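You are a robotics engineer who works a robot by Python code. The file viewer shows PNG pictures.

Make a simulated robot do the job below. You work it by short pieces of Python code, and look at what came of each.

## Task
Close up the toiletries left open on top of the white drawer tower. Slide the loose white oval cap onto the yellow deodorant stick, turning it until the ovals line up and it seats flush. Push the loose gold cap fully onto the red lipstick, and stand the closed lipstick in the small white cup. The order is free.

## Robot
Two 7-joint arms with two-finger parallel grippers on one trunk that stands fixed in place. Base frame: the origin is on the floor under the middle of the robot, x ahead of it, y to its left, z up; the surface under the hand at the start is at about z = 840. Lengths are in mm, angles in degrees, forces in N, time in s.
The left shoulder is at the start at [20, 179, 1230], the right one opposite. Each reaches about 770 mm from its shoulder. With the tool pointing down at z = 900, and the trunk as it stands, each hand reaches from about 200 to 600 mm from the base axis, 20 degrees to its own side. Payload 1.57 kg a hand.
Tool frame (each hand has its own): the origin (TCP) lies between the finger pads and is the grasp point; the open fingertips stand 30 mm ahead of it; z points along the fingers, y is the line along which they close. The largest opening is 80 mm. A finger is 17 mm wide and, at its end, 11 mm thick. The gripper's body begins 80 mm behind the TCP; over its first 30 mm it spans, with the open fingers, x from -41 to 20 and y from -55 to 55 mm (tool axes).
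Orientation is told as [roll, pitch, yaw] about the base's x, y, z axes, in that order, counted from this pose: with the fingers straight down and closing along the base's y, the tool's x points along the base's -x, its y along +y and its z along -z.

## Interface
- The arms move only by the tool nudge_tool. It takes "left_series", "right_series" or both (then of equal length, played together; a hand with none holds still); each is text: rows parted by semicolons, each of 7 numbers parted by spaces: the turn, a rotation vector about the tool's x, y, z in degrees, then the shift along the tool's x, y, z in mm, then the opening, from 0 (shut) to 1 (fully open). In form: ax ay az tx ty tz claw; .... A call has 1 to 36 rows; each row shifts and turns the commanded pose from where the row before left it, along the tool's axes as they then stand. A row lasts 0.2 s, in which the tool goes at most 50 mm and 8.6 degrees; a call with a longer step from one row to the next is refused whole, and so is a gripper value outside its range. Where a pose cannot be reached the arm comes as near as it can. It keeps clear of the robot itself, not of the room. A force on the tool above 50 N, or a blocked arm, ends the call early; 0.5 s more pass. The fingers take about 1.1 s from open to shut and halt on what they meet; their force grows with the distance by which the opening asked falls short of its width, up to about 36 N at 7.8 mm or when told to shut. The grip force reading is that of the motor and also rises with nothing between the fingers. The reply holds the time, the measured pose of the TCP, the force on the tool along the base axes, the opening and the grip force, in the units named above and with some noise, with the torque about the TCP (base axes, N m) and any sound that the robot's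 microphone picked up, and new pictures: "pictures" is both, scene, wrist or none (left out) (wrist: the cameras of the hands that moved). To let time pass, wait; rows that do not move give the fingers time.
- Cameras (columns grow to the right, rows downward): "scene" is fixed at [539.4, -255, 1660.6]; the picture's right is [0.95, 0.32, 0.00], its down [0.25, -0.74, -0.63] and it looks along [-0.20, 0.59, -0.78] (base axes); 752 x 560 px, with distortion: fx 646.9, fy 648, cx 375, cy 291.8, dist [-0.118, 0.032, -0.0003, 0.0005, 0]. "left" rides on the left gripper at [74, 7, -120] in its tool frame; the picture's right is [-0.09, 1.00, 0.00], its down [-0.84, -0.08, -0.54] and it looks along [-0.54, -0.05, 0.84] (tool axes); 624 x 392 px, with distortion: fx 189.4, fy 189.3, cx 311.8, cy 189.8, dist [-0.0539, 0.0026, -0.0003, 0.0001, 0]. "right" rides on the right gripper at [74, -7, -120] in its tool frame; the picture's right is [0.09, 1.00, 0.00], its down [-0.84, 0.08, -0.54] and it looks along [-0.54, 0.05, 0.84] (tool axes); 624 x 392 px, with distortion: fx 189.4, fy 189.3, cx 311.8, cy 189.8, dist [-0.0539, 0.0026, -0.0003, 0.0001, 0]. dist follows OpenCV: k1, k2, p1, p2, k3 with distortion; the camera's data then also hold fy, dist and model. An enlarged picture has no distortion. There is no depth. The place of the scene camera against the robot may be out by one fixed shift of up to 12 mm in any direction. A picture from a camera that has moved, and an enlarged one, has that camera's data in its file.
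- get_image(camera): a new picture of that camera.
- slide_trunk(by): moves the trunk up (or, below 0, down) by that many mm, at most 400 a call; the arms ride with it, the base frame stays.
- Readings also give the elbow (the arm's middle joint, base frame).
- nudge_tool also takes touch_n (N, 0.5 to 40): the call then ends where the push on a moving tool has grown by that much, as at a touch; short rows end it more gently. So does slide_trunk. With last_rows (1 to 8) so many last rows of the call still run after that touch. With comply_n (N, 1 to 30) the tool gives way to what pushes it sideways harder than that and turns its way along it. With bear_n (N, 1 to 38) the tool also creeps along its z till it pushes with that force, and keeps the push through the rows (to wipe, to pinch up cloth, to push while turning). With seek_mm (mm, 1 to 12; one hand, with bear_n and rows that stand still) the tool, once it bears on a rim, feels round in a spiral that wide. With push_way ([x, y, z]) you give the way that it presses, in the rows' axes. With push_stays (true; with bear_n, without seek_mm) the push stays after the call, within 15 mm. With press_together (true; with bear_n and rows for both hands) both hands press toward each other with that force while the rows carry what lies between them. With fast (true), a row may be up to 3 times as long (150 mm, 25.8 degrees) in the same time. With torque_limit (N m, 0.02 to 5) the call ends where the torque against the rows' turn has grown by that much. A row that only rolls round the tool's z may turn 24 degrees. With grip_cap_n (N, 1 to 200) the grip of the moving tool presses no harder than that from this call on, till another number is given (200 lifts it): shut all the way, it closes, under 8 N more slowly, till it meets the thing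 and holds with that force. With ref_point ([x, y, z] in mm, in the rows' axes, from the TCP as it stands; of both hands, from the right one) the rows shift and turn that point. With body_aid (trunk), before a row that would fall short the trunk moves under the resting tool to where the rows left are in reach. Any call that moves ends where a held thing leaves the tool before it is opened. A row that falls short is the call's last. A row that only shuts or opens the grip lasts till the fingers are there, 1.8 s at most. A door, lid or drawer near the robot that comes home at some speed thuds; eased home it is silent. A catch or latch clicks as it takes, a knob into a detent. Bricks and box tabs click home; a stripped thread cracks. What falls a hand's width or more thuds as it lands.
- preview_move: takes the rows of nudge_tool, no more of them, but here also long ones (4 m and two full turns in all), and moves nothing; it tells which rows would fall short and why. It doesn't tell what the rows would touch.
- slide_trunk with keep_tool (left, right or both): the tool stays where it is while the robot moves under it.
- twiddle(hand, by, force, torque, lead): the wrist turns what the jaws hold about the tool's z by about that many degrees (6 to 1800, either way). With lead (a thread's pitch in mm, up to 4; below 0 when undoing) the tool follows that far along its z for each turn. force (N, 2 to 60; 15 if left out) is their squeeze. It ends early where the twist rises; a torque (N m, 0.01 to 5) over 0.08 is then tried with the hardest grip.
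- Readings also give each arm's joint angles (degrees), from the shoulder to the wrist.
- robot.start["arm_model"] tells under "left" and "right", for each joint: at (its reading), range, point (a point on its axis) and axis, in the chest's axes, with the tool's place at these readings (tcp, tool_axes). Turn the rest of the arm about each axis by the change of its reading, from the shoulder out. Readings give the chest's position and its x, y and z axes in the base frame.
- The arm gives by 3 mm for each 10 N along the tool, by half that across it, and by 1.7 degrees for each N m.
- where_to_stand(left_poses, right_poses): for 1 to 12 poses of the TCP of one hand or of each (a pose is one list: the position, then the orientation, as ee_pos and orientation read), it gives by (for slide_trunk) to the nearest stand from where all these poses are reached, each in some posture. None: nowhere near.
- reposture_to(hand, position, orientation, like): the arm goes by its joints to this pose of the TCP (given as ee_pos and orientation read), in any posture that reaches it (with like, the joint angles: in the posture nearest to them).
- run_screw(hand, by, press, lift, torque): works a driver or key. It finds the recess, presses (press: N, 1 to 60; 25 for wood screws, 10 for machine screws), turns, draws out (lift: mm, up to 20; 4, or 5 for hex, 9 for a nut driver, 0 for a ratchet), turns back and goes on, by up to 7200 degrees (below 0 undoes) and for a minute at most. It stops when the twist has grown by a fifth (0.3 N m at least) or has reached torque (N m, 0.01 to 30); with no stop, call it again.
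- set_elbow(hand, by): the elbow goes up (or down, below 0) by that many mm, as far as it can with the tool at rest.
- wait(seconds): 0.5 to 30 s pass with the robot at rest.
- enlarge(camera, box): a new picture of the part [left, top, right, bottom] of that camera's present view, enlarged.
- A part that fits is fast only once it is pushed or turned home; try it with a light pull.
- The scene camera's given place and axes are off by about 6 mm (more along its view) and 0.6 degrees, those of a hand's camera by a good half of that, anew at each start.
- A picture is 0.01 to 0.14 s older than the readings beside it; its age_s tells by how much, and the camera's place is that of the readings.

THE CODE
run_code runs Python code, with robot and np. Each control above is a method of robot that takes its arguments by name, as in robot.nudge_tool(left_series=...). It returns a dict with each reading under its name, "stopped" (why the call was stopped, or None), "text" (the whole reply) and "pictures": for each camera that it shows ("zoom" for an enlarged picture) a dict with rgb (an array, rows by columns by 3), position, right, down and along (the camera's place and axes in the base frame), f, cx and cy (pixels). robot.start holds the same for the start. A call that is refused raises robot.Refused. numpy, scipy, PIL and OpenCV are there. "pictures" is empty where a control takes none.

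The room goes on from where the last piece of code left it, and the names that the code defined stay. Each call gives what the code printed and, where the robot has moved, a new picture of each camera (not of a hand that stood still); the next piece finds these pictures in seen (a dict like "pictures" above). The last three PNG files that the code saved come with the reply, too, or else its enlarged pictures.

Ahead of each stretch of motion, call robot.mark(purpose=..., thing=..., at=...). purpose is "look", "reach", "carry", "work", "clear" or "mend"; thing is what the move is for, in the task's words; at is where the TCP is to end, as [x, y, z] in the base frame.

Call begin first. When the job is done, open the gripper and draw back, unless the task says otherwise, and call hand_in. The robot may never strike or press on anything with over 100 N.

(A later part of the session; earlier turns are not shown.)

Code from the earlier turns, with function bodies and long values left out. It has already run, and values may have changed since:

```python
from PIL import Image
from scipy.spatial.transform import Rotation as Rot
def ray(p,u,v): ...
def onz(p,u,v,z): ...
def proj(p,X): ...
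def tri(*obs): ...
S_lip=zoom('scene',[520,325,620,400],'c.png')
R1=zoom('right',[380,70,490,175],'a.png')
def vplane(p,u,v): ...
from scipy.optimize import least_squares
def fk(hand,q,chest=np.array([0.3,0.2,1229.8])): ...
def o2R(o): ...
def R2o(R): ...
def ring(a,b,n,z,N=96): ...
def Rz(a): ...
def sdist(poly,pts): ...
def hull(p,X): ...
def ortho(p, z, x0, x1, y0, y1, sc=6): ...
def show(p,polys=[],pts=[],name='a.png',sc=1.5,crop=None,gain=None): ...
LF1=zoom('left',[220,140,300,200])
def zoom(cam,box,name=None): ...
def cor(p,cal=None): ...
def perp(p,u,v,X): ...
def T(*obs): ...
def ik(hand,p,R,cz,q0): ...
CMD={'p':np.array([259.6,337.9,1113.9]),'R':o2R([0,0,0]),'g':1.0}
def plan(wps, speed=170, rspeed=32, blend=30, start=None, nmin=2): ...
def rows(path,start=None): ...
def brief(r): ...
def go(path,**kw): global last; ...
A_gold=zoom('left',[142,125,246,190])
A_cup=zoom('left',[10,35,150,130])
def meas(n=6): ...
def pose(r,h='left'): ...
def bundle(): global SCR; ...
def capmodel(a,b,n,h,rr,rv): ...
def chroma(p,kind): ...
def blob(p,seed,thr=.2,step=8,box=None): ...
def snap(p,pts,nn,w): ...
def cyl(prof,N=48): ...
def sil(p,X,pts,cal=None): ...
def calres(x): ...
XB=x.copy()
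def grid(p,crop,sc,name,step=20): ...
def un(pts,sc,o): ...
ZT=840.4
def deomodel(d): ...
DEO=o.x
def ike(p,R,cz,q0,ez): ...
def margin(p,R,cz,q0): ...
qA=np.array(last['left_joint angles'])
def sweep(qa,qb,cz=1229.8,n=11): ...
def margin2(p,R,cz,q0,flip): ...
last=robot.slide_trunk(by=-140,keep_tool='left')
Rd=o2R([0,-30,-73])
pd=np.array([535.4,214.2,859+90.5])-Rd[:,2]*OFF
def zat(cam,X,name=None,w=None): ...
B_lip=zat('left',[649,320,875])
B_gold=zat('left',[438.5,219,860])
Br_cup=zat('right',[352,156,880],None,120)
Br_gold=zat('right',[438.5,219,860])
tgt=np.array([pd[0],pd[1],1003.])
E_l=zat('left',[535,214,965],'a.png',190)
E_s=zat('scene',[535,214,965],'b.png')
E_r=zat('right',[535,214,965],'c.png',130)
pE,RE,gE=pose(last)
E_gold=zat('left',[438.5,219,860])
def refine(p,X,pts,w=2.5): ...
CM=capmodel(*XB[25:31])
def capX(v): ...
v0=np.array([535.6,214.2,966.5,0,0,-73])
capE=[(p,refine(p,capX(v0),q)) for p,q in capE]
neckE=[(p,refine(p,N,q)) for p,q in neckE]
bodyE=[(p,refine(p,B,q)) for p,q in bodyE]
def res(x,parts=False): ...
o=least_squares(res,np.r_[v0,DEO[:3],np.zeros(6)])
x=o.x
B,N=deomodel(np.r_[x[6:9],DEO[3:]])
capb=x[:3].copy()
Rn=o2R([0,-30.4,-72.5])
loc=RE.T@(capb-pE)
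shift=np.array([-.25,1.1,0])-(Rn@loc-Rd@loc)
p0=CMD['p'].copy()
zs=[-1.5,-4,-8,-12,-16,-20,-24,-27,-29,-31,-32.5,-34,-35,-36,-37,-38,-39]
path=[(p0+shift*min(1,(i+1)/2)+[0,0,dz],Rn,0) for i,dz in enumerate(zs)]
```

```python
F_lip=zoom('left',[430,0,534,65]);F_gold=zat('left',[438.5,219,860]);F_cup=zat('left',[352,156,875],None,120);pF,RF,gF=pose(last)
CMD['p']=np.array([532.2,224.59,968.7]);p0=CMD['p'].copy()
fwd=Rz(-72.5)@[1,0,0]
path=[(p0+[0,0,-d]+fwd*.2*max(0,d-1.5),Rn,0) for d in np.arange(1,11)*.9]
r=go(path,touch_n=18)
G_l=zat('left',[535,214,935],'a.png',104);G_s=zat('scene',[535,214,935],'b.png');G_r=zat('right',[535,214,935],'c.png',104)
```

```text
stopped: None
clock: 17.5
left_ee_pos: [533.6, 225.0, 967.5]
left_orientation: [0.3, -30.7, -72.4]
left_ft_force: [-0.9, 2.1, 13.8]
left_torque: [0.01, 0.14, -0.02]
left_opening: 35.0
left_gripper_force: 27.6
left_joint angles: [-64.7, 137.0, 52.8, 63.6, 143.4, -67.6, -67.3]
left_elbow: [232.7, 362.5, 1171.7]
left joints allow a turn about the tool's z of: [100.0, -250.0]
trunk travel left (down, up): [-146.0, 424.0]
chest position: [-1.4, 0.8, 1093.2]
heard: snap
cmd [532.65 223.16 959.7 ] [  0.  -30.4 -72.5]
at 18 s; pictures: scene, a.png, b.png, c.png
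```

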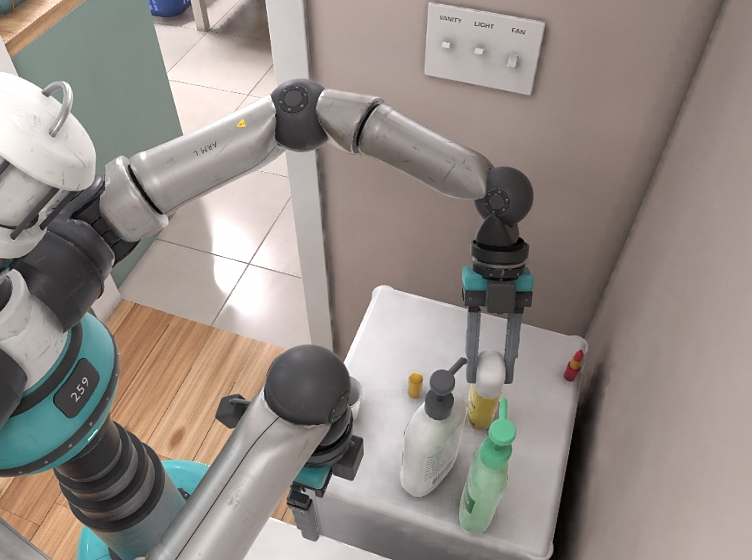

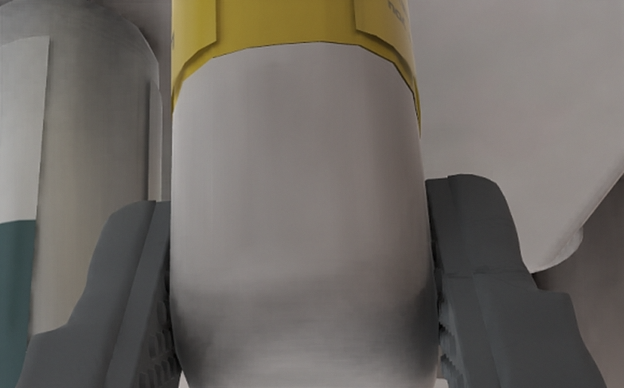

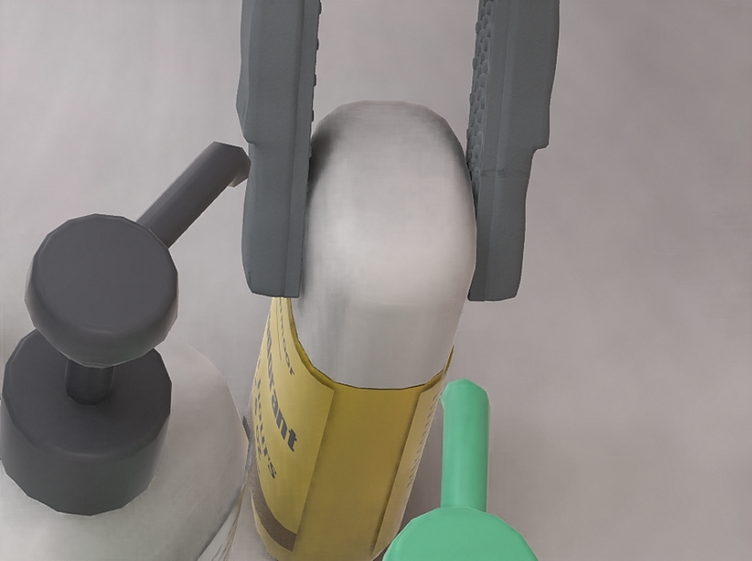

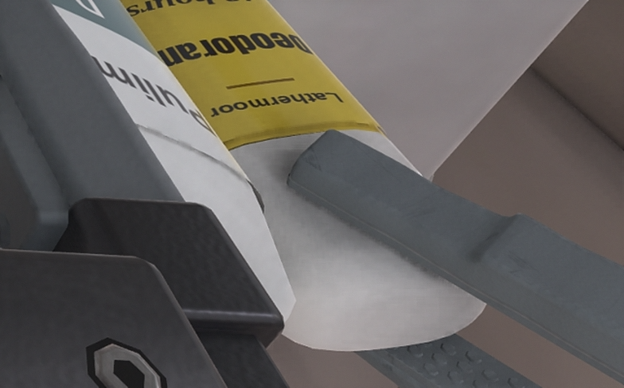

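```python
pu=np.array([532.4,224.6,967.7])
robot.mark(purpose='work',thing='white oval cap: light pull check',at=(pu+[0,0,4]).round(1).tolist())
p0=CMD['p'].copy()
path=[(p0+(pu-p0)*t,Rn,0) for t in (.35,.75,1)]+[(pu+[0,0,d],Rn,0) for d in (2.5,5,5,5,5)]
r=go(path)
H_l=zat('left',[535,214,905],'a.png',190);H_s=zat('scene',[535,214,915],'b.png');H_r=zat('right',[535,214,935],'c.png',104)
```

```text
stopped: None
clock: 19.2
left_ee_pos: [533.2, 225.5, 972.4]
left_orientation: [0.0, -30.4, -72.6]
left_ft_force: [0.6, 0.4, -1.0]
left_mean force: [0.27, -0.02, -1.01]
left_torque: [0.02, -0.06, 0.01]
left_opening: 35.0
left_gripper_force: 27.6
left_joint angles: [-64.2, 137.3, 52.8, 63.2, 143.3, -68.6, -67.0]
left_elbow: [233.1, 359.9, 1175.9]
left joints allow a turn about the tool's z of: [100.0, -250.0]
trunk travel left (down, up): [-146.0, 424.0]
chest position: [1.0, -0.2, 1092.8]
cmd [532.4 224.6 972.7] [  0.  -30.4 -72.5]
at 19 s; pictures: scene, left, a.png, b.png, c.png
```

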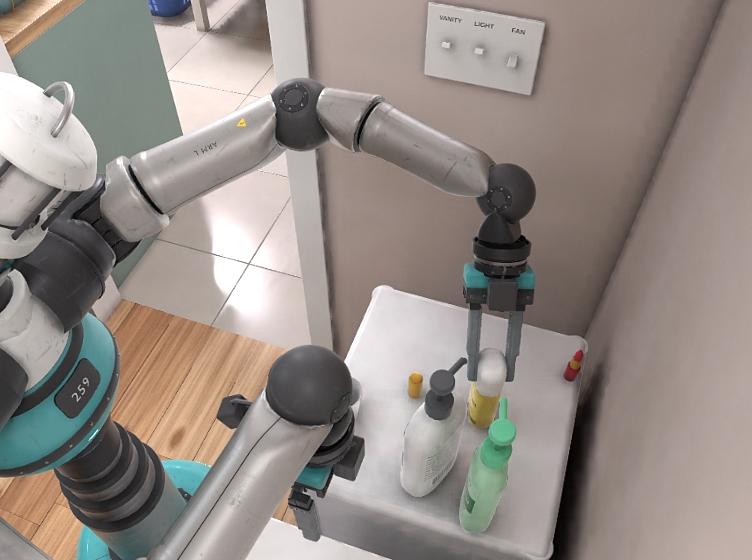

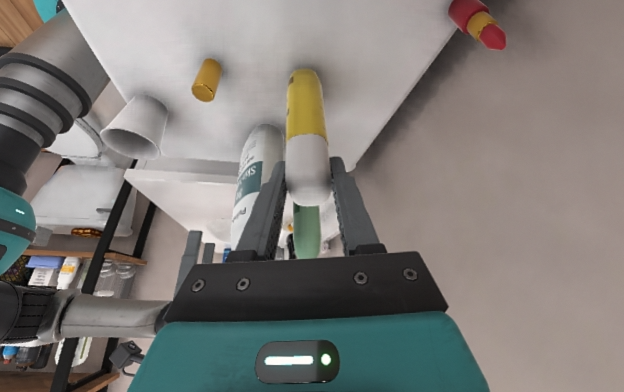

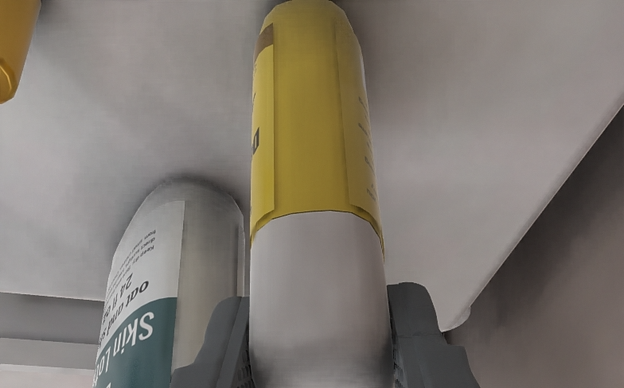

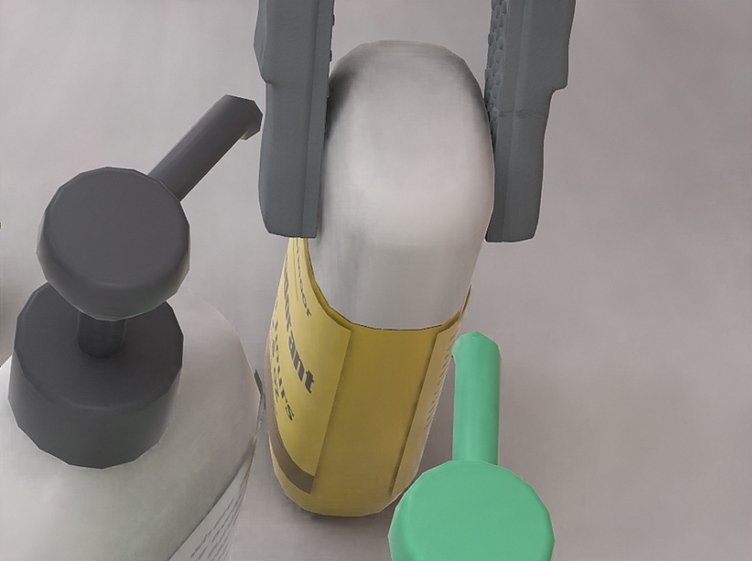

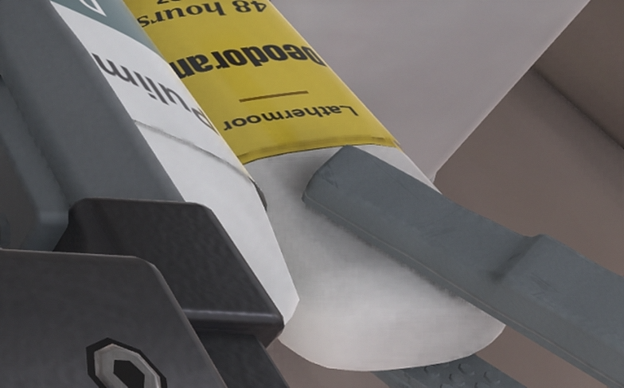

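```python
robot.mark(purpose='carry',thing='closed deodorant stick',at=pu.round(1).tolist())
r=go([(pu+[0,0,d],Rn,0) for d in (3,1,-.3)])
robot.mark(purpose='clear',thing='closed deodorant stick',at=[522,258,1030])
r=go([(CMD['p'],Rn,.66)])
rimobs=[(A_cup,np.array([(78,495),(87,470),(107,455),(139,451),(180,458),(225,477),(272,506),(317,546),(355,592),(382,640),(393,683),(387,715),(368,731),(335,733),(293,723),(246,703),(200,675),(157,640),(122,602),(97,563),(82,528)])-[0,388]),
(Br_cup,np.array([(392,491),(420,495),(445,507),(462,526),(470,553),(467,586),(453,622),(428,657),(396,689),(360,714),(322,728),(287,730),(255,722),(232,703),(220,675),(219,643),(232,607),(255,571),(286,539),(322,513),(358,497)])-[0,388]),
(R1,[(227,67),(245,71),(259,84),(266,103),(263,128),(250,154),(230,174),(208,184),(186,185),(167,175),(156,156),(155,132),(163,108),(180,85),(203,71)]),
(LF1,np.array([(55,550),(90,555),(125,573),(155,600),(175,635),(172,665),(100,697),(60,685),(25,660),(5,625),(4,590),(22,561)])-[0,388])]
sideobs=[(A_cup,np.array([(300,494),(400,519),(475,538),(510,560),(540,595),(556,635),(553,660),(535,672),(470,692),(410,711)])-[0,388]),
(Br_cup,np.array([(300,499),(220,503),(195,510),(165,532),(143,562),(134,595),(139,622),(170,650),(205,680)])-[0,388])]
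def res(c):
    X=cyl([(c[2],c[3])])+[c[0],c[1],ZT];Y=cyl([(c[4],0),(c[2],c[3])])+[c[0],c[1],ZT]
    return np.concatenate([sil(p,X,q) for p,q in rimobs]+[sil(p,Y,q) for p,q in sideobs])
o=least_squares(res,[352,156,28,60,20]);CUP=o.x;print('cup',CUP,o.fun.std())
Image.fromarray(np.vstack([np.hstack([F_lip['rgb'],F_gold['rgb']]),np.hstack([F_cup['rgb'],Br_gold['rgb']])])).save('a.png')
zr=ZT+CUP[3]
Image.fromarray(np.hstack([ortho(cor(p),zr,317,387,121,191,6) for p in (A_cup,Br_cup,R1)])).save('b.png')
```

```text
stopped: None
clock: 20.0
left_ee_pos: [532.8, 224.0, 968.1]
left_orientation: [0.1, -30.6, -72.6]
left_ft_force: [-0.2, -0.2, 2.2]
left_torque: [-0.06, 0.06, -0.03]
left_opening: 35.0
left_gripper_force: 27.6
left_joint angles: [-64.6, 137.0, 52.8, 63.8, 143.2, -67.8, -67.1]
left_elbow: [231.2, 360.9, 1174.8]
left joints allow a turn about the tool's z of: [100.0, -250.0]
trunk travel left (down, up): [-146.0, 424.0]
chest position: [0.9, -0.3, 1092.9]
cmd [532.4 224.6 967.4] [  0.  -30.4 -72.5]
stopped: None
clock: 20.8
left_ee_pos: [532.4, 225.5, 966.7]
left_orientation: [0.1, -30.6, -72.6]
left_ft_force: [0.3, -0.4, 0.2]
left_mean force: [0.02, -0.02, 0.96]
left_torque: [-0.03, -0.01, -0.02]
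left_opening: 53.3
left_gripper_force: 0.2
left_joint angles: [-64.7, 136.9, 52.8, 64.0, 143.2, -67.6, -67.1]
left_elbow: [233.2, 363.5, 1178.0]
left joints allow a turn about the tool's z of: [100.0, -250.0]
trunk travel left (down, up): [-146.0, 424.0]
chest position: [0.9, -0.2, 1092.8]
cmd [532.4 224.6 967.4] [  0.  -30.4 -72.5]
cup [354.2  155.55  27.02  59.54  18.69] 0.6279661760332181
at 21 s; pictures: scene, left, a.png, b.png
```

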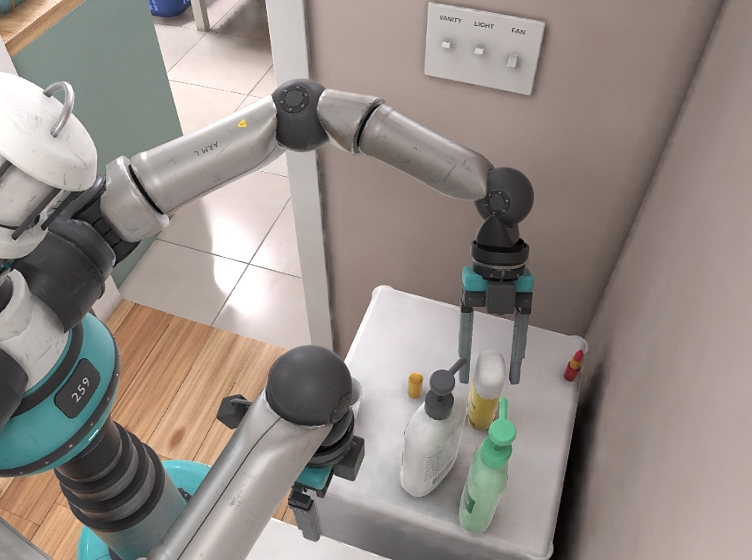

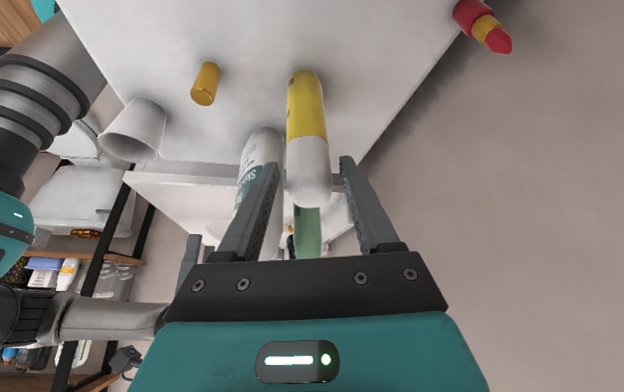

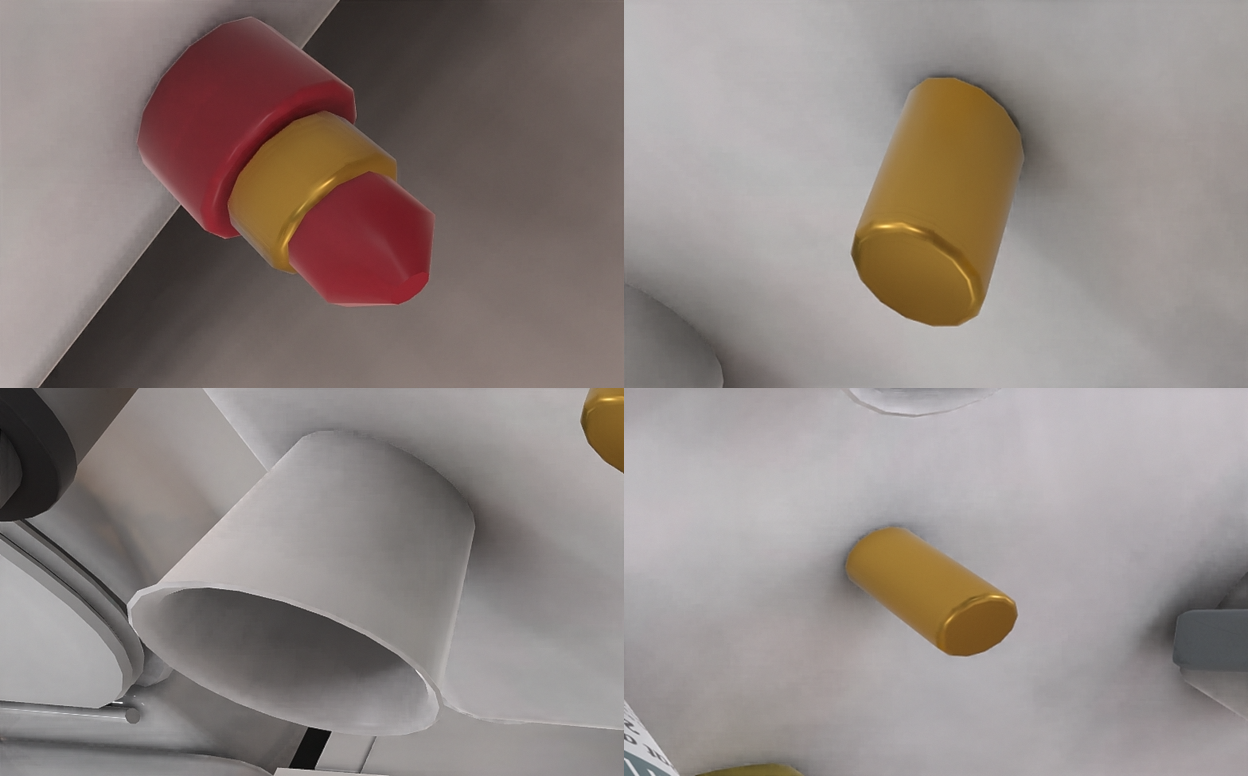

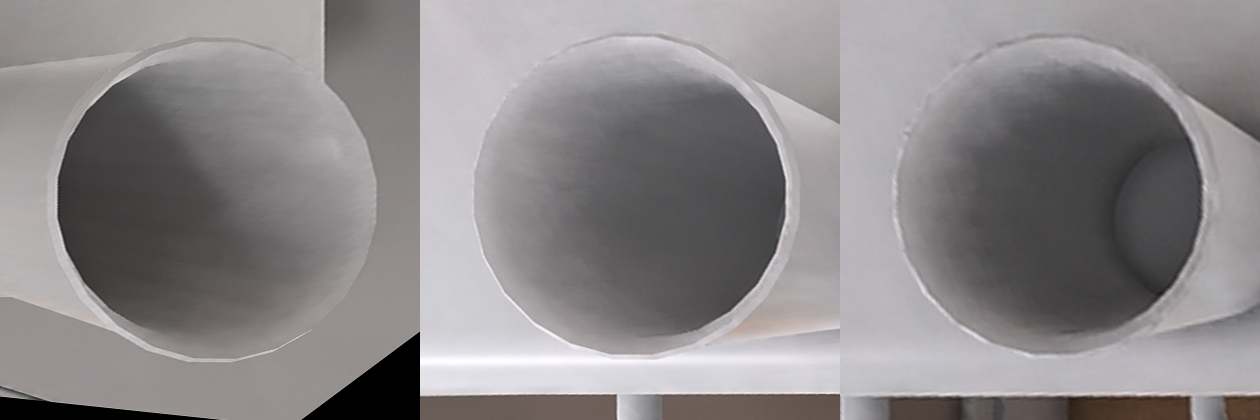

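```python
GOLD=np.array([438.5,218.9]);LIP=np.array([648.7,320.0]);CUPc=CUP[:2].copy()
def tcp(G,R,off=22): return np.array(G,float)-R[:,2]*off
def chain(th,yg,yl,yc):
    Rg_,Rl_,Rc_=[o2R([0,-th,y]) for y in (yg,yl,yc)]
    return [(CMD['p']-Rn[:,2]*50,Rn,.66),(tcp([465,240,985],Rg_),Rg_,.5),(tcp([*GOLD,910],Rg_),Rg_,.5),(tcp([*GOLD,875],Rg_),Rg_,.5),(tcp([*GOLD,920],Rg_),Rg_,.5),
    (tcp([500,310,965],o2R([0,-th,(yg+yl)/2])),o2R([0,-th,(yg+yl)/2]),.5),(tcp([*LIP,955],Rl_),Rl_,.5),(tcp([*LIP,920],Rl_),Rl_,.5),(tcp([*LIP,892],Rl_),Rl_,.5),(tcp([*LIP,950],Rl_),Rl_,.5),
    (tcp([480,300,985],o2R([0,-th,(yc+yl)/2])),o2R([0,-th,(yc+yl)/2]),.5),(tcp([*CUPc,985],Rc_),Rc_,.5),(tcp([*CUPc,903],Rc_),Rc_,.5),(tcp([*CUPc,985],Rc_),Rc_,.5)]
for th in (35,40,45,50):
    for yl in (0,-10):
        print(th,yl,robot.preview_move(left_series=rows(chain(th,-45,yl,-65)))['text'][:200])
for th in (35,40,45,50):
    for yl in (10,0,-10):
        R=o2R([0,-th,yl]);print(th,yl,margin2(tcp([*LIP,895],R),R,1092.7,qA,1))
    R=o2R([0,-th,-45]);print('gold',margin2(tcp([*GOLD,875],R),R,1092.7,np.array([-33,114,12,112,77,-36,0.]),1))
    R=o2R([0,-th,-65]);print('cup',margin2(tcp([*CUPc,903],R),R,1092.7,np.array([-33,114,12,112,77,-36,0.]),1))
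```

```text
35 0 every row is in reach
35 -10 every row is in reach
40 0 every row is in reach
40 -10 every row is in reach
45 0 every row is in reach
45 -10 every row is in reach
50 0 every row is in reach
50 -10 every row is in reach
35 10 None
35 0 (0, [-66, 147, 32, 59, 127, -32, 11])
35 -10 None
gold (20, [-45, 114, 29, 114, 107, -32, -14])
cup (15, [-36, 109, 29, 129, 112, -41, -25])
40 10 (0, [-64, 147, 30, 68, 100, -28, 46])
40 0 (2, [-64, 145, 29, 66, 119, -23, 19])
40 -10 (0, [-65, 144, 27, 62, 146, -24, -15])
gold (20, [-44, 110, 27, 116, 107, -28, -17])
cup (15, [-36, 104, 27, 129, 113, -39, -30])
45 10 (2, [-63, 144, 31, 74, 80, -25, 64])
45 0 (2, [-61, 145, 23, 72, 107, -14, 33])
45 -10 (2, [-63, 142, 26, 67, 146, -16, -16])
gold (20, [-44, 106, 25, 116, 109, -24, -23])
cup (15, [-36, 99, 26, 129, 115, -37, -36])
50 10 (2, [-63, 143, 29, 79, 59, -24, 85])
50 0 (4, [-62, 141, 26, 77, 71, -12, 65])
50 -10 (2, [-64, 139, 27, 72, 138, -8, -12])
gold (20, [-45, 103, 24, 117, 114, -19, -31])
cup (15, [-35, 95, 24, 128, 118, -35, -43])
at 21 s; pictures: scene
```

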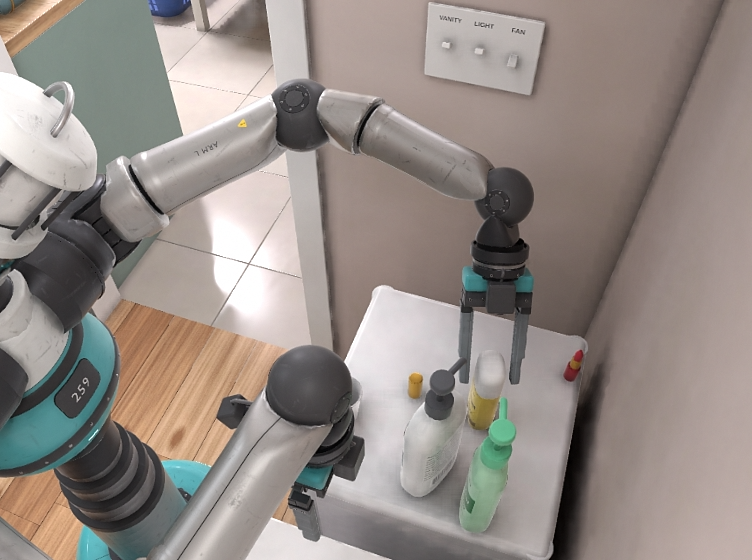

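```python
TH=40;RG=o2R([0,-TH,-40]);ZG=ZT+41.8-7.3
path=plan([(CMD['p']-Rn[:,2]*72,Rn,.66),(tcp([475,240,1000],o2R([0,-36,-52])),o2R([0,-36,-52]),.55),(tcp([*GOLD,968],RG),RG,.45)],speed=140,rspeed=32,blend=18)
print(len(path),robot.preview_move(left_series=rows(path))['text'])
# fingertip clearance to the closed deodorant on the way
Dm=np.vstack([ring(26,18,3,z_) for z_ in np.arange(90,137,3)])@Rz(-72.5).T+[535.8,214.2,ZT]
def fingers(p,R,g): return np.array([p+R@[a,sg*(g*40+b),c] for a in(-8.5,0,8.5) for sg in(-1,1) for b in(0,11) for c in range(-30,31,6)])
cl=[np.linalg.norm(fingers(*w)[:,None]-Dm[None],axis=2).min() for w in path];print(np.round(cl,1));assert min(cl)>6
robot.mark(purpose='reach',thing='gold cap',at=tcp([*GOLD,ZG],RG).round(1).tolist())
r=go(path)
assert r['stopped'] is None
last=robot.slide_trunk(by=-58);print(last['text'],last['stopped']);CMD['p']=CMD['p']+[0,0,-58]
I_l=zat('left',[*GOLD,880],'a.png',130);I_s=zat('scene',[*GOLD,895],'b.png');I_r=zat('right',[*GOLD,880],'c.png',104)
```

```text
11 every row is in reach
[ 8.3  8.3 10.9 26.5 27.9 26.8 28.7 28.5 36.5 46.3 49.8]
stopped: None
clock: 23.3
left_ee_pos: [427.9, 228.4, 984.4]
left_orientation: [0.2, -40.1, -40.2]
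left_ft_force: [0.5, 0.3, -0.7]
left_torque: [0.02, 0.0, -0.02]
left_opening: 35.9
left_gripper_force: 0.0
left_joint angles: [-30.1, 107.7, 32.1, 118.2, 106.9, -43.5, -4.9]
left_elbow: [92.0, 452.3, 1169.2]
left joints allow a turn about the tool's z of: [170.0, -220.0]
trunk travel left (down, up): [-146.0, 424.0]
chest position: [0.8, -0.2, 1092.8]
cmd [427.67 227.99 984.85] [  0. -40. -40.]
clock: 24.6
left_ee_pos: [426.7, 227.9, 926.4]
left_orientation: [0.1, -40.0, -40.2]
left_ft_force: [0.3, 0.8, 0.4]
left_torque: [0.0, 0.01, 0.04]
left_opening: 35.9
left_gripper_force: 0.1
left_joint angles: [-29.2, 108.1, 30.8, 118.1, 107.6, -43.1, -5.6]
left_elbow: [90.7, 453.6, 1112.6]
right_ee_pos: [400.5, -7.0, 933.1]
right_orientation: [0.0, 0.0, -0.1]
right_ft_force: [0.2, -0.2, 1.3]
right_torque: [-0.01, 0.03, -0.01]
right_opening: 80.0
right_gripper_force: 0.1
right_joint angles: [91.2, 17.8, -70.5, 91.6, -88.2, 109.9, -105.7]
right_elbow: [306.2, -244.0, 1049.4]
trunk travel left (down, up): [-88.0, 482.0]
chest position: [1.0, 0.2, 1034.4]
chest axes: [[1.0, 0.0, -0.0002], [0.0, 1.0, -0.0001], [0.0002, 0.0001, 1.0]] None
at 25 s; pictures: scene, right, left, a.png, b.png, c.png
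```

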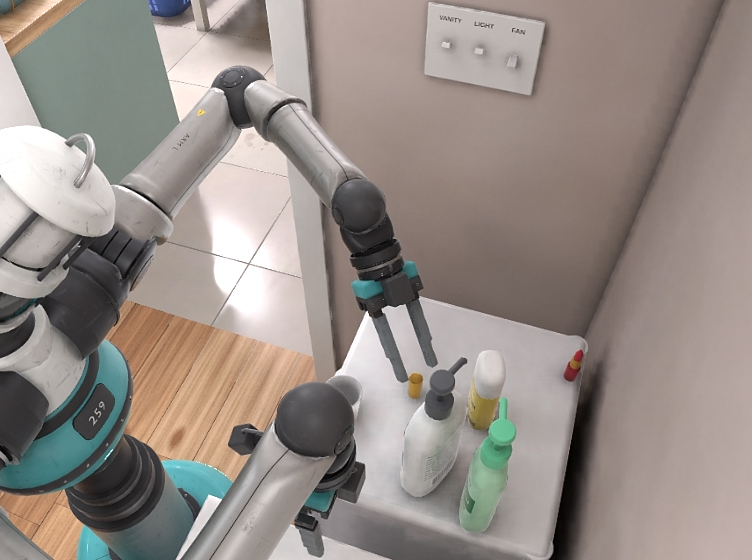

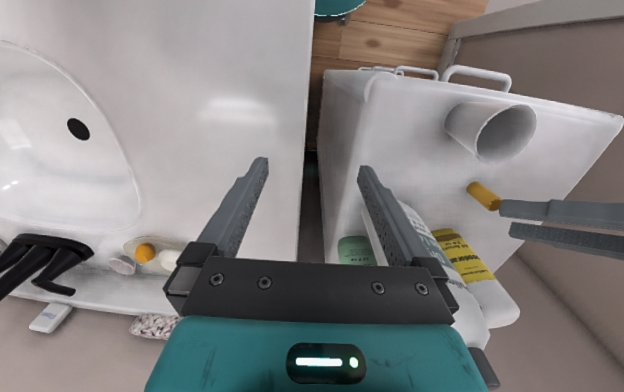

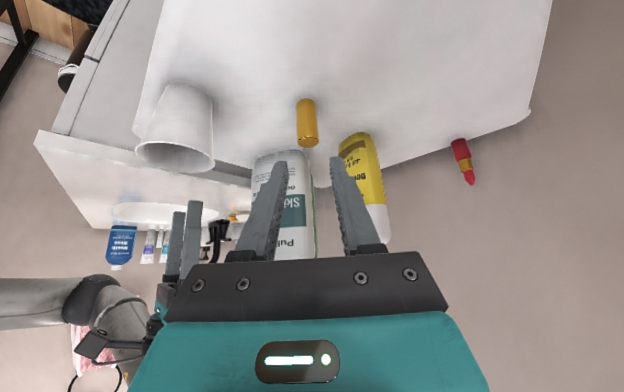

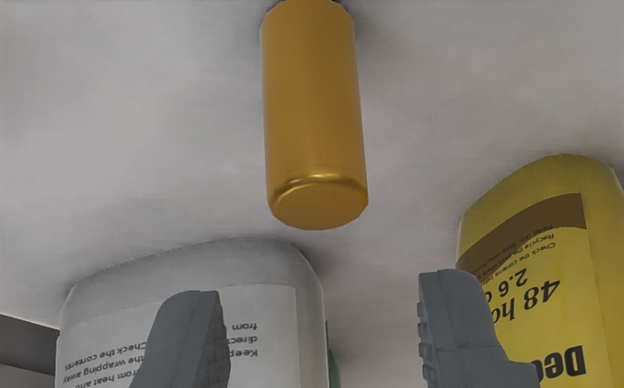

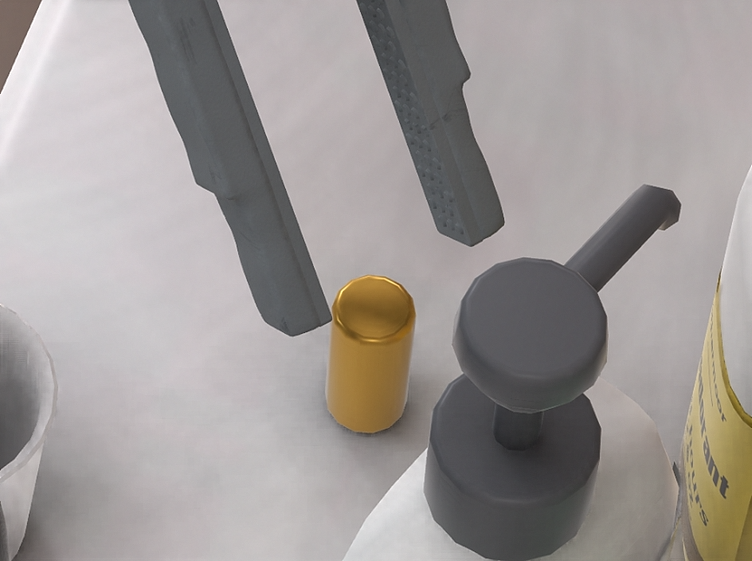

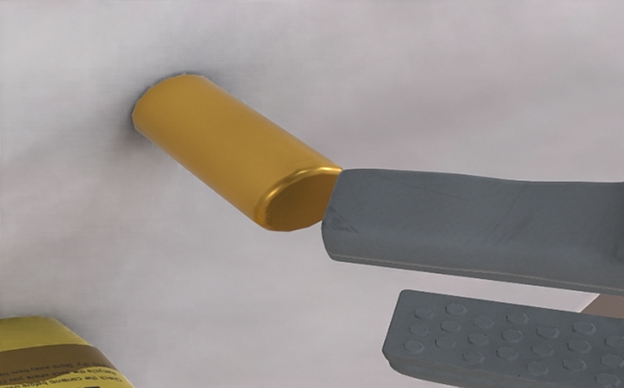

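```python
pI,RI,gI=pose(last)
I_g=zat('left',[*GOLD,862]);I_lip=zat('left',[*LIP,874]);I_cup=zat('left',[*CUPc,880],None,160)
def goldM(r=9.55,h=41.8): return cyl([(r,0),(r,h-1.5),(r-.5,h-.5),(r-1.5,h)])
def seedof(p,X): return tuple(np.round(proj(cor(p),X)[0]).astype(int))
gob=[(p,blob(p,seedof(p,[*GOLD,860]),step=12)) for p in (I_g,I_s,F_gold,E_gold,B_gold,A_gold)]
for p,q in gob:
    o=least_squares(lambda v:sil(p,goldM()+[v[0],v[1],ZT],q),GOLD);print(p['cam'],o.x,o.fun.std().round(2),o.fun.mean().round(2))
o=least_squares(lambda v:np.concatenate([sil(p,goldM(v[3],v[4])+v[:3],q) for p,q in gob]),[*GOLD,ZT,9.5,42]);print('all',o.x,o.fun.std())
from shapely.geometry import Polygon
```

```text
left [439.16 219.95] 0.14 0.14
scene [438.41 218.99] 0.29 -0.05
left [438.28 220.08] 0.18 0.08
left [439.43 218.69] 0.18 0.13
left [438.2  221.38] 0.17 0.11
left [438.44 218.88] 0.17 0.09
all [438.93 219.75 840.42   9.7   41.64] 0.7172831942767613
Traceback (most recent call last):
  File "code31", line 10, in <module>
    from shapely.geometry import Polygon
ModuleNotFoundError: No module named 'shapely'
at 25 s; pictures: 138_zoom.png, 140_zoom.png, 142_zoom.png
```

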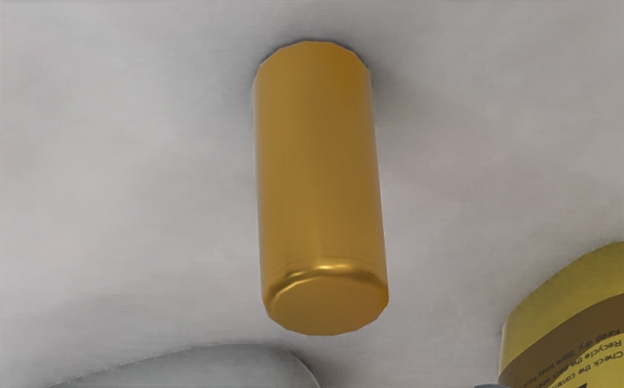

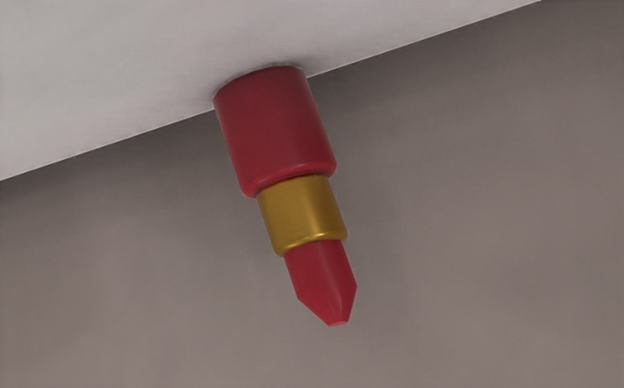

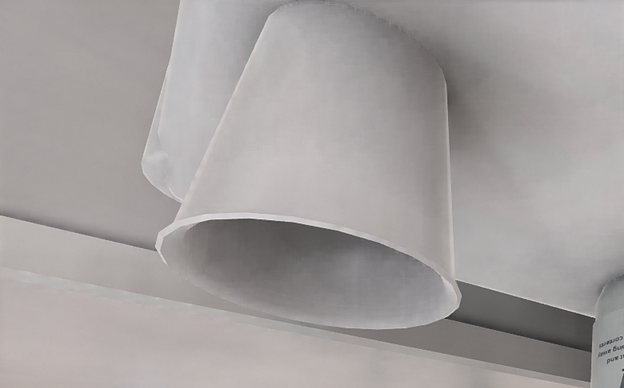

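```python
def lipparts(v):
    r0,h0,r1,h1,r2,h2,r3,h3=v
    return [cyl([(r0-.6,0),(r0,.8),(r0,h0-1),(r0-1,h0)]),cyl([(r1,h0),(r1,h1-.8),(r1-.8,h1)]),cyl([(r2,h1),(r2,h2),(r3,h3)])]
def silu(p,Xs,pts):
    q=cor(p);return np.min([sdist(hull(q,X),pts) for X in Xs],0)*((Xs[0].mean(0)-q['position'])@q['along'])/q['f']
lob=[(p,blob(p,seedof(p,[*LIP,855]),.22,step=6)) for p in (I_lip,F_lip,B_lip,S_lip)]
lob[2]=(B_lip,lob[2][1][lob[2][1][:,1]<274])
def res(v):
    return np.concatenate([silu(p,[X+[v[0],v[1],ZT] for X in lipparts(v[2:10])],q+v[10+2*i:12+2*i]) for i,(p,q) in enumerate(lob)]+[v[10:]*.1])
o=least_squares(res,[*LIP,9.6,28,7.5,44,6,58,2,67]+[0]*8,loss='soft_l1',f_scale=.3);print(o.x,o.fun.std());LS=o.x[2:10]
ims=[show(p,[hull(cor(p),X+[o.x[0],o.x[1],ZT])-o.x[10+2*i:12+2*i] for X in lipparts(LS)],q,None,1)[-388-(100 if i==3 else 0):][:388,:624] for i,(p,q) in enumerate(lob)]
Image.fromarray(np.vstack([np.hstack(ims[:2]),np.hstack(ims[2:])])).save('a.png')
```

```text
[648.16 319.68   9.57  28.49   7.27  46.07   5.76  58.39   1.93  66.8
   0.48  -0.02   2.85   0.02  -2.71   1.49  -2.57  -1.54] 0.4280421826069599
at 25 s; pictures: a.png
```

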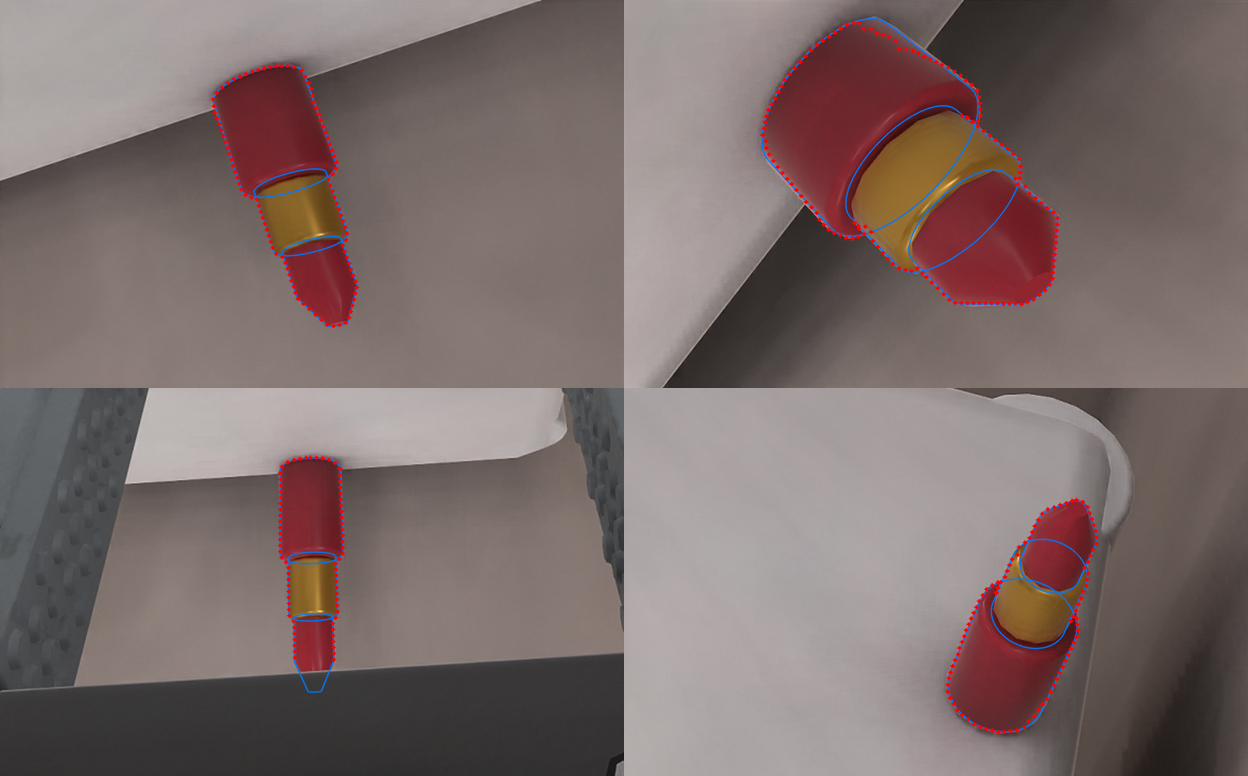

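```python
GOLD=np.array([439.0,219.8]);ZG=874.3
pg2=tcp([*GOLD,ZG],RG)
r=go(plan([(pg2+[.4,0,.3],RG,.38)],speed=60))
J_l=zat('left',[*GOLD,866],'a.png',120);J_s=zat('scene',[*GOLD,875],'b.png');J_r=zat('right',[*GOLD,870],'c.png',104)
print(pg2)
```

```text
stopped: None
clock: 26.2
left_ee_pos: [429.5, 230.0, 890.7]
left_orientation: [0.1, -40.2, -40.2]
left_ft_force: [0.2, -0.5, 0.1]
left_torque: [0.03, 0.02, 0.02]
left_opening: 30.2
left_gripper_force: 0.0
left_joint angles: [-33.7, 108.0, 28.2, 118.7, 103.5, -37.1, -5.2]
left_elbow: [99.8, 451.1, 1108.9]
left joints allow a turn about the tool's z of: [170.0, -220.0]
trunk travel left (down, up): [-88.0, 482.0]
chest position: [0.8, 0.1, 1034.5]
cmd [428.57 228.89 891.45] [  0. -40. -40.]
[428.17 228.89 891.15]
at 26 s; pictures: scene, left, a.png, b.png, c.png
```

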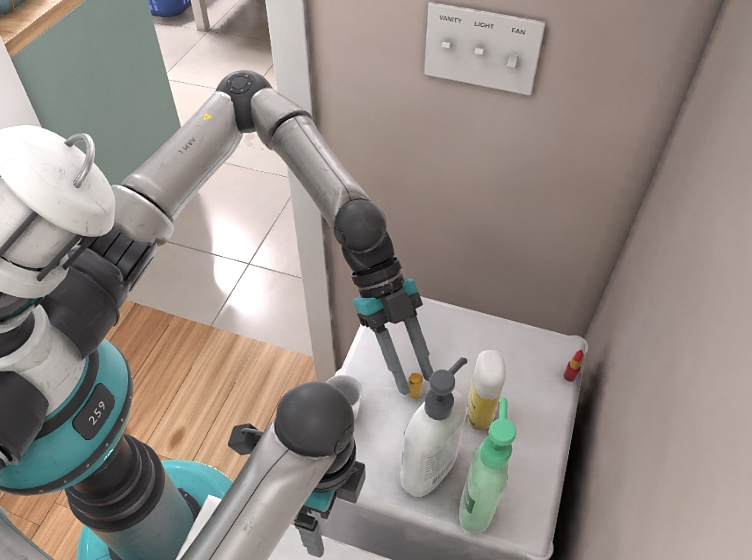

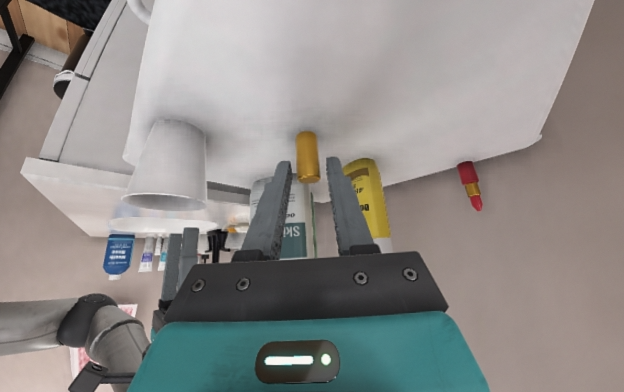

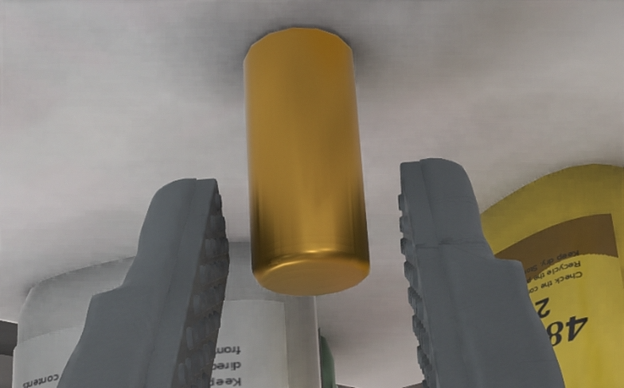

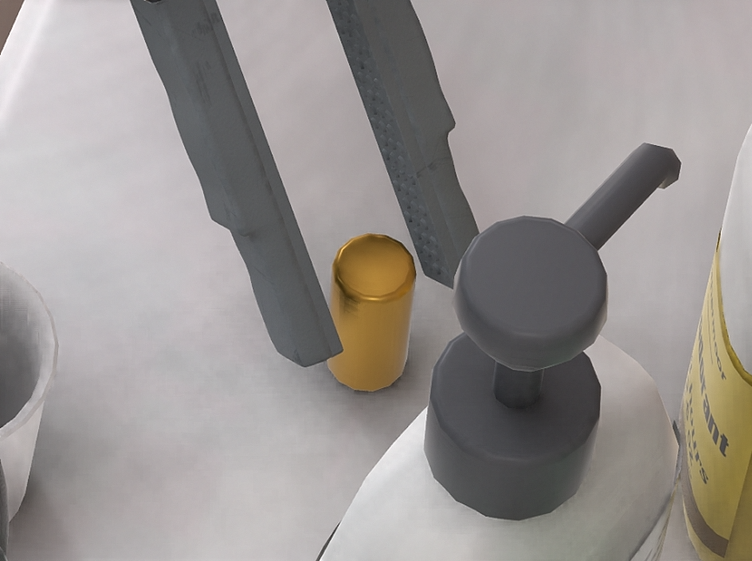

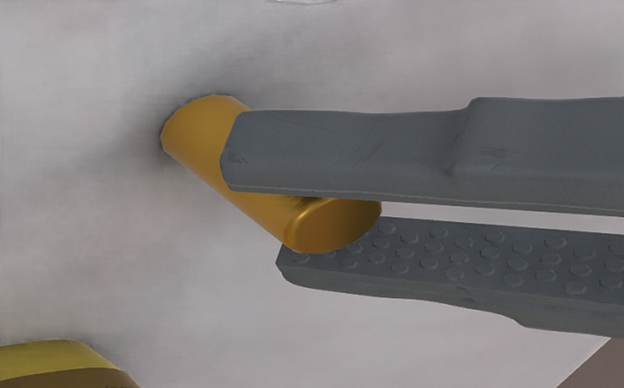

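```python
p1=CMD['p']-RG[:,1]*.9
r=go([(p1,RG,.32),(p1,RG,0.0)],grip_cap_n=32)
K_l=zat('left',[*GOLD,866],'a.png',120);K_s=zat('scene',[*GOLD,875],'b.png');K_r=zat('right',[*GOLD,870],'c.png',104)
pK,RK,gK=pose(last)
```

```text
stopped: None
clock: 26.9
left_ee_pos: [429.0, 228.1, 890.8]
left_orientation: [0.2, -40.2, -40.2]
left_ft_force: [0.6, -0.2, -0.4]
left_torque: [0.02, -0.01, 0.0]
left_opening: 18.7
left_gripper_force: 30.2
left_joint angles: [-33.6, 108.2, 28.2, 118.9, 103.2, -36.9, -4.7]
left_elbow: [96.9, 455.2, 1109.5]
left joints allow a turn about the tool's z of: [170.0, -220.0]
trunk travel left (down, up): [-88.0, 482.0]
chest position: [0.8, 0.1, 1034.5]
cmd [427.99 228.2  891.45] [  0. -40. -40.]
at 27 s; pictures: scene, left, a.png, b.png, c.png
```

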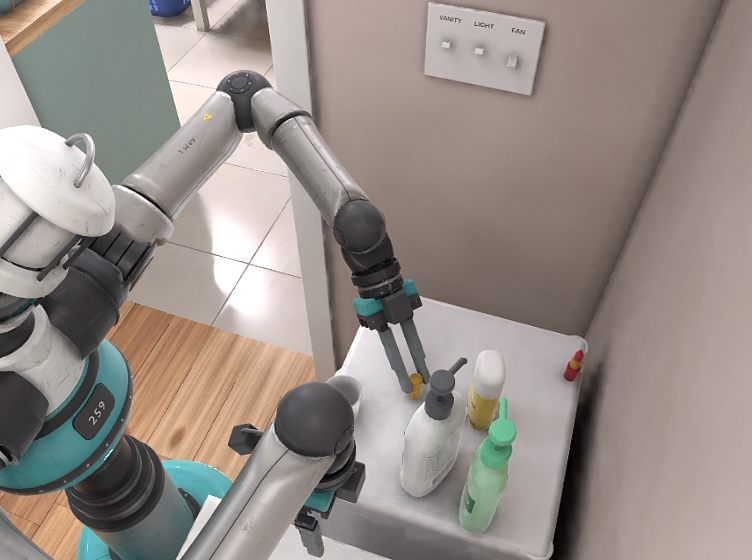

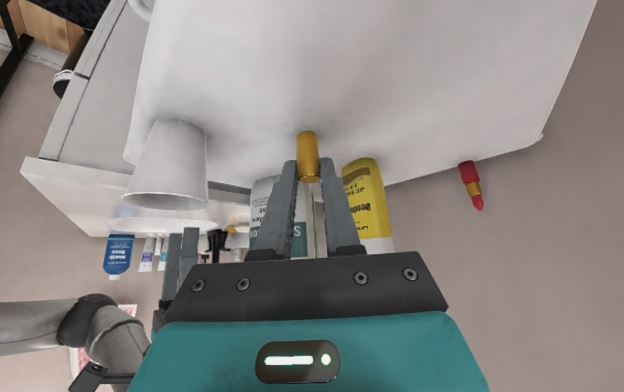

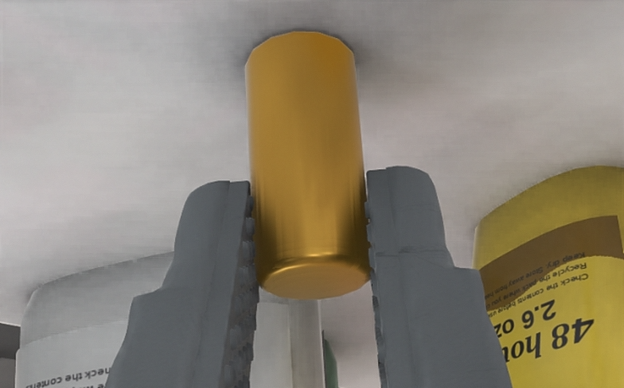

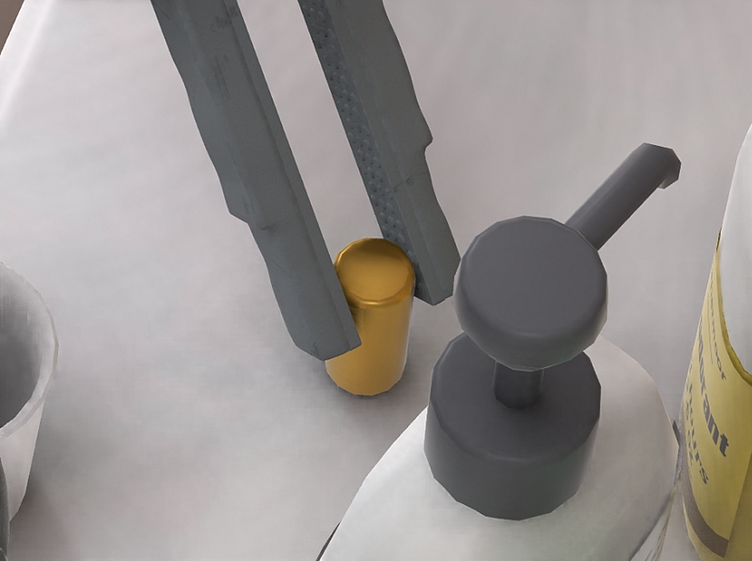

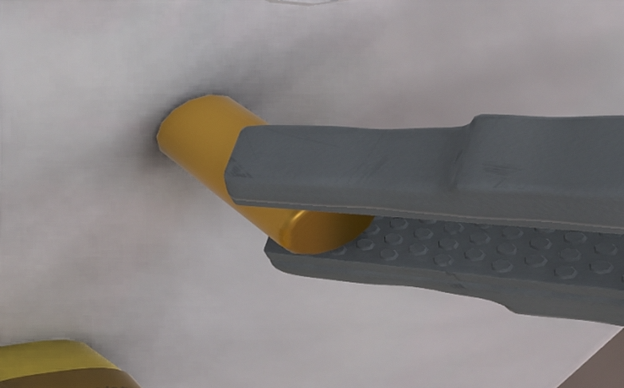

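```python
LIP=np.array([648.4,319.9]);RL=o2R([0,-40,-3])
gl=RK.T@(np.array([439.0,218.9,ZT])-pK);gax=RK.T@[0,0,1.];print('cap bottom in tool',gl,gax)
def at_b(b,R): return np.array(b,float)-R@gl
def body(p,R): return np.array([p+R@[a,b,c] for a in(-41,-10,20) for b in np.linspace(-55,55,7) for c in(-80,-95,-110)]+[p+R@[74+a,7+b,-120+c] for a in(-20,20) for b in(-20,20) for c in(-20,20)])
def capp(p,R,L=0): return np.array([p+R@(gl+gax*h) for h in np.linspace(-L,42,12)])
Rm=o2R([0,-40,-22])
path=plan([(at_b([441,226,875],RG),RG,0),(at_b([500,305,922],Rm),Rm,0),(at_b([640,319.5,924],RL),RL,0),(at_b([*LIP,913],RL),RL,0)],speed=140,rspeed=30,blend=18)
print(len(path),robot.preview_move(left_series=rows(path+[(at_b([*LIP,890],RL),RL,0),(at_b([*LIP,858],RL),RL,0)]))['text'])
cl=[np.linalg.norm(np.vstack([fingers(w[0],w[1],.24),body(*w[:2]),capp(*w[:2])])[:,None]-Dm[None],axis=2).min() for w in path];print(np.round(cl));assert min(cl)>20
print(np.array([w[0]+w[1]@gl for w in path[-5:]]))
robot.mark(purpose='carry',thing='gold cap',at=at_b([*LIP,869],RL).round(1).tolist())
r=go(path)
M_l=zat('left',[*LIP,900],'a.png',200);M_s=zat('scene',[*LIP,900],'b.png');pM,RM,gM=pose(last)
```

```text
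cap bottom in tool [22.16 -0.74 47.26] [-0.65  0.   -0.76]
13 every row is in reach
[73. 63. 50. 46. 42. 44. 45. 50. 59. 59. 56. 55. 53.]
[[576.86 312.89 923.1 ]
 [604.93 315.82 923.5 ]
 [630.95 318.5  922.72]
 [645.01 319.74 917.43]
 [648.4  319.9  913.  ]]
stopped: None
clock: 30.0
left_ee_pos: [634.9, 318.8, 963.4]
left_orientation: [0.0, -40.1, -3.0]
left_ft_force: [0.4, 0.3, 0.5]
left_torque: [0.04, -0.01, 0.03]
left_opening: 18.7
left_gripper_force: 30.0
left_joint angles: [-56.4, 142.1, 39.8, 61.1, 121.1, -40.9, 8.3]
left_elbow: [235.2, 342.0, 1148.8]
left joints allow a turn about the tool's z of: [180.0, -170.0]
trunk travel left (down, up): [-88.0, 482.0]
chest position: [0.8, 0.1, 1034.5]
cmd [635.06 321.34 963.45] [ -0. -40.  -3.]
at 30 s; pictures: scene, left, a.png, b.png
```

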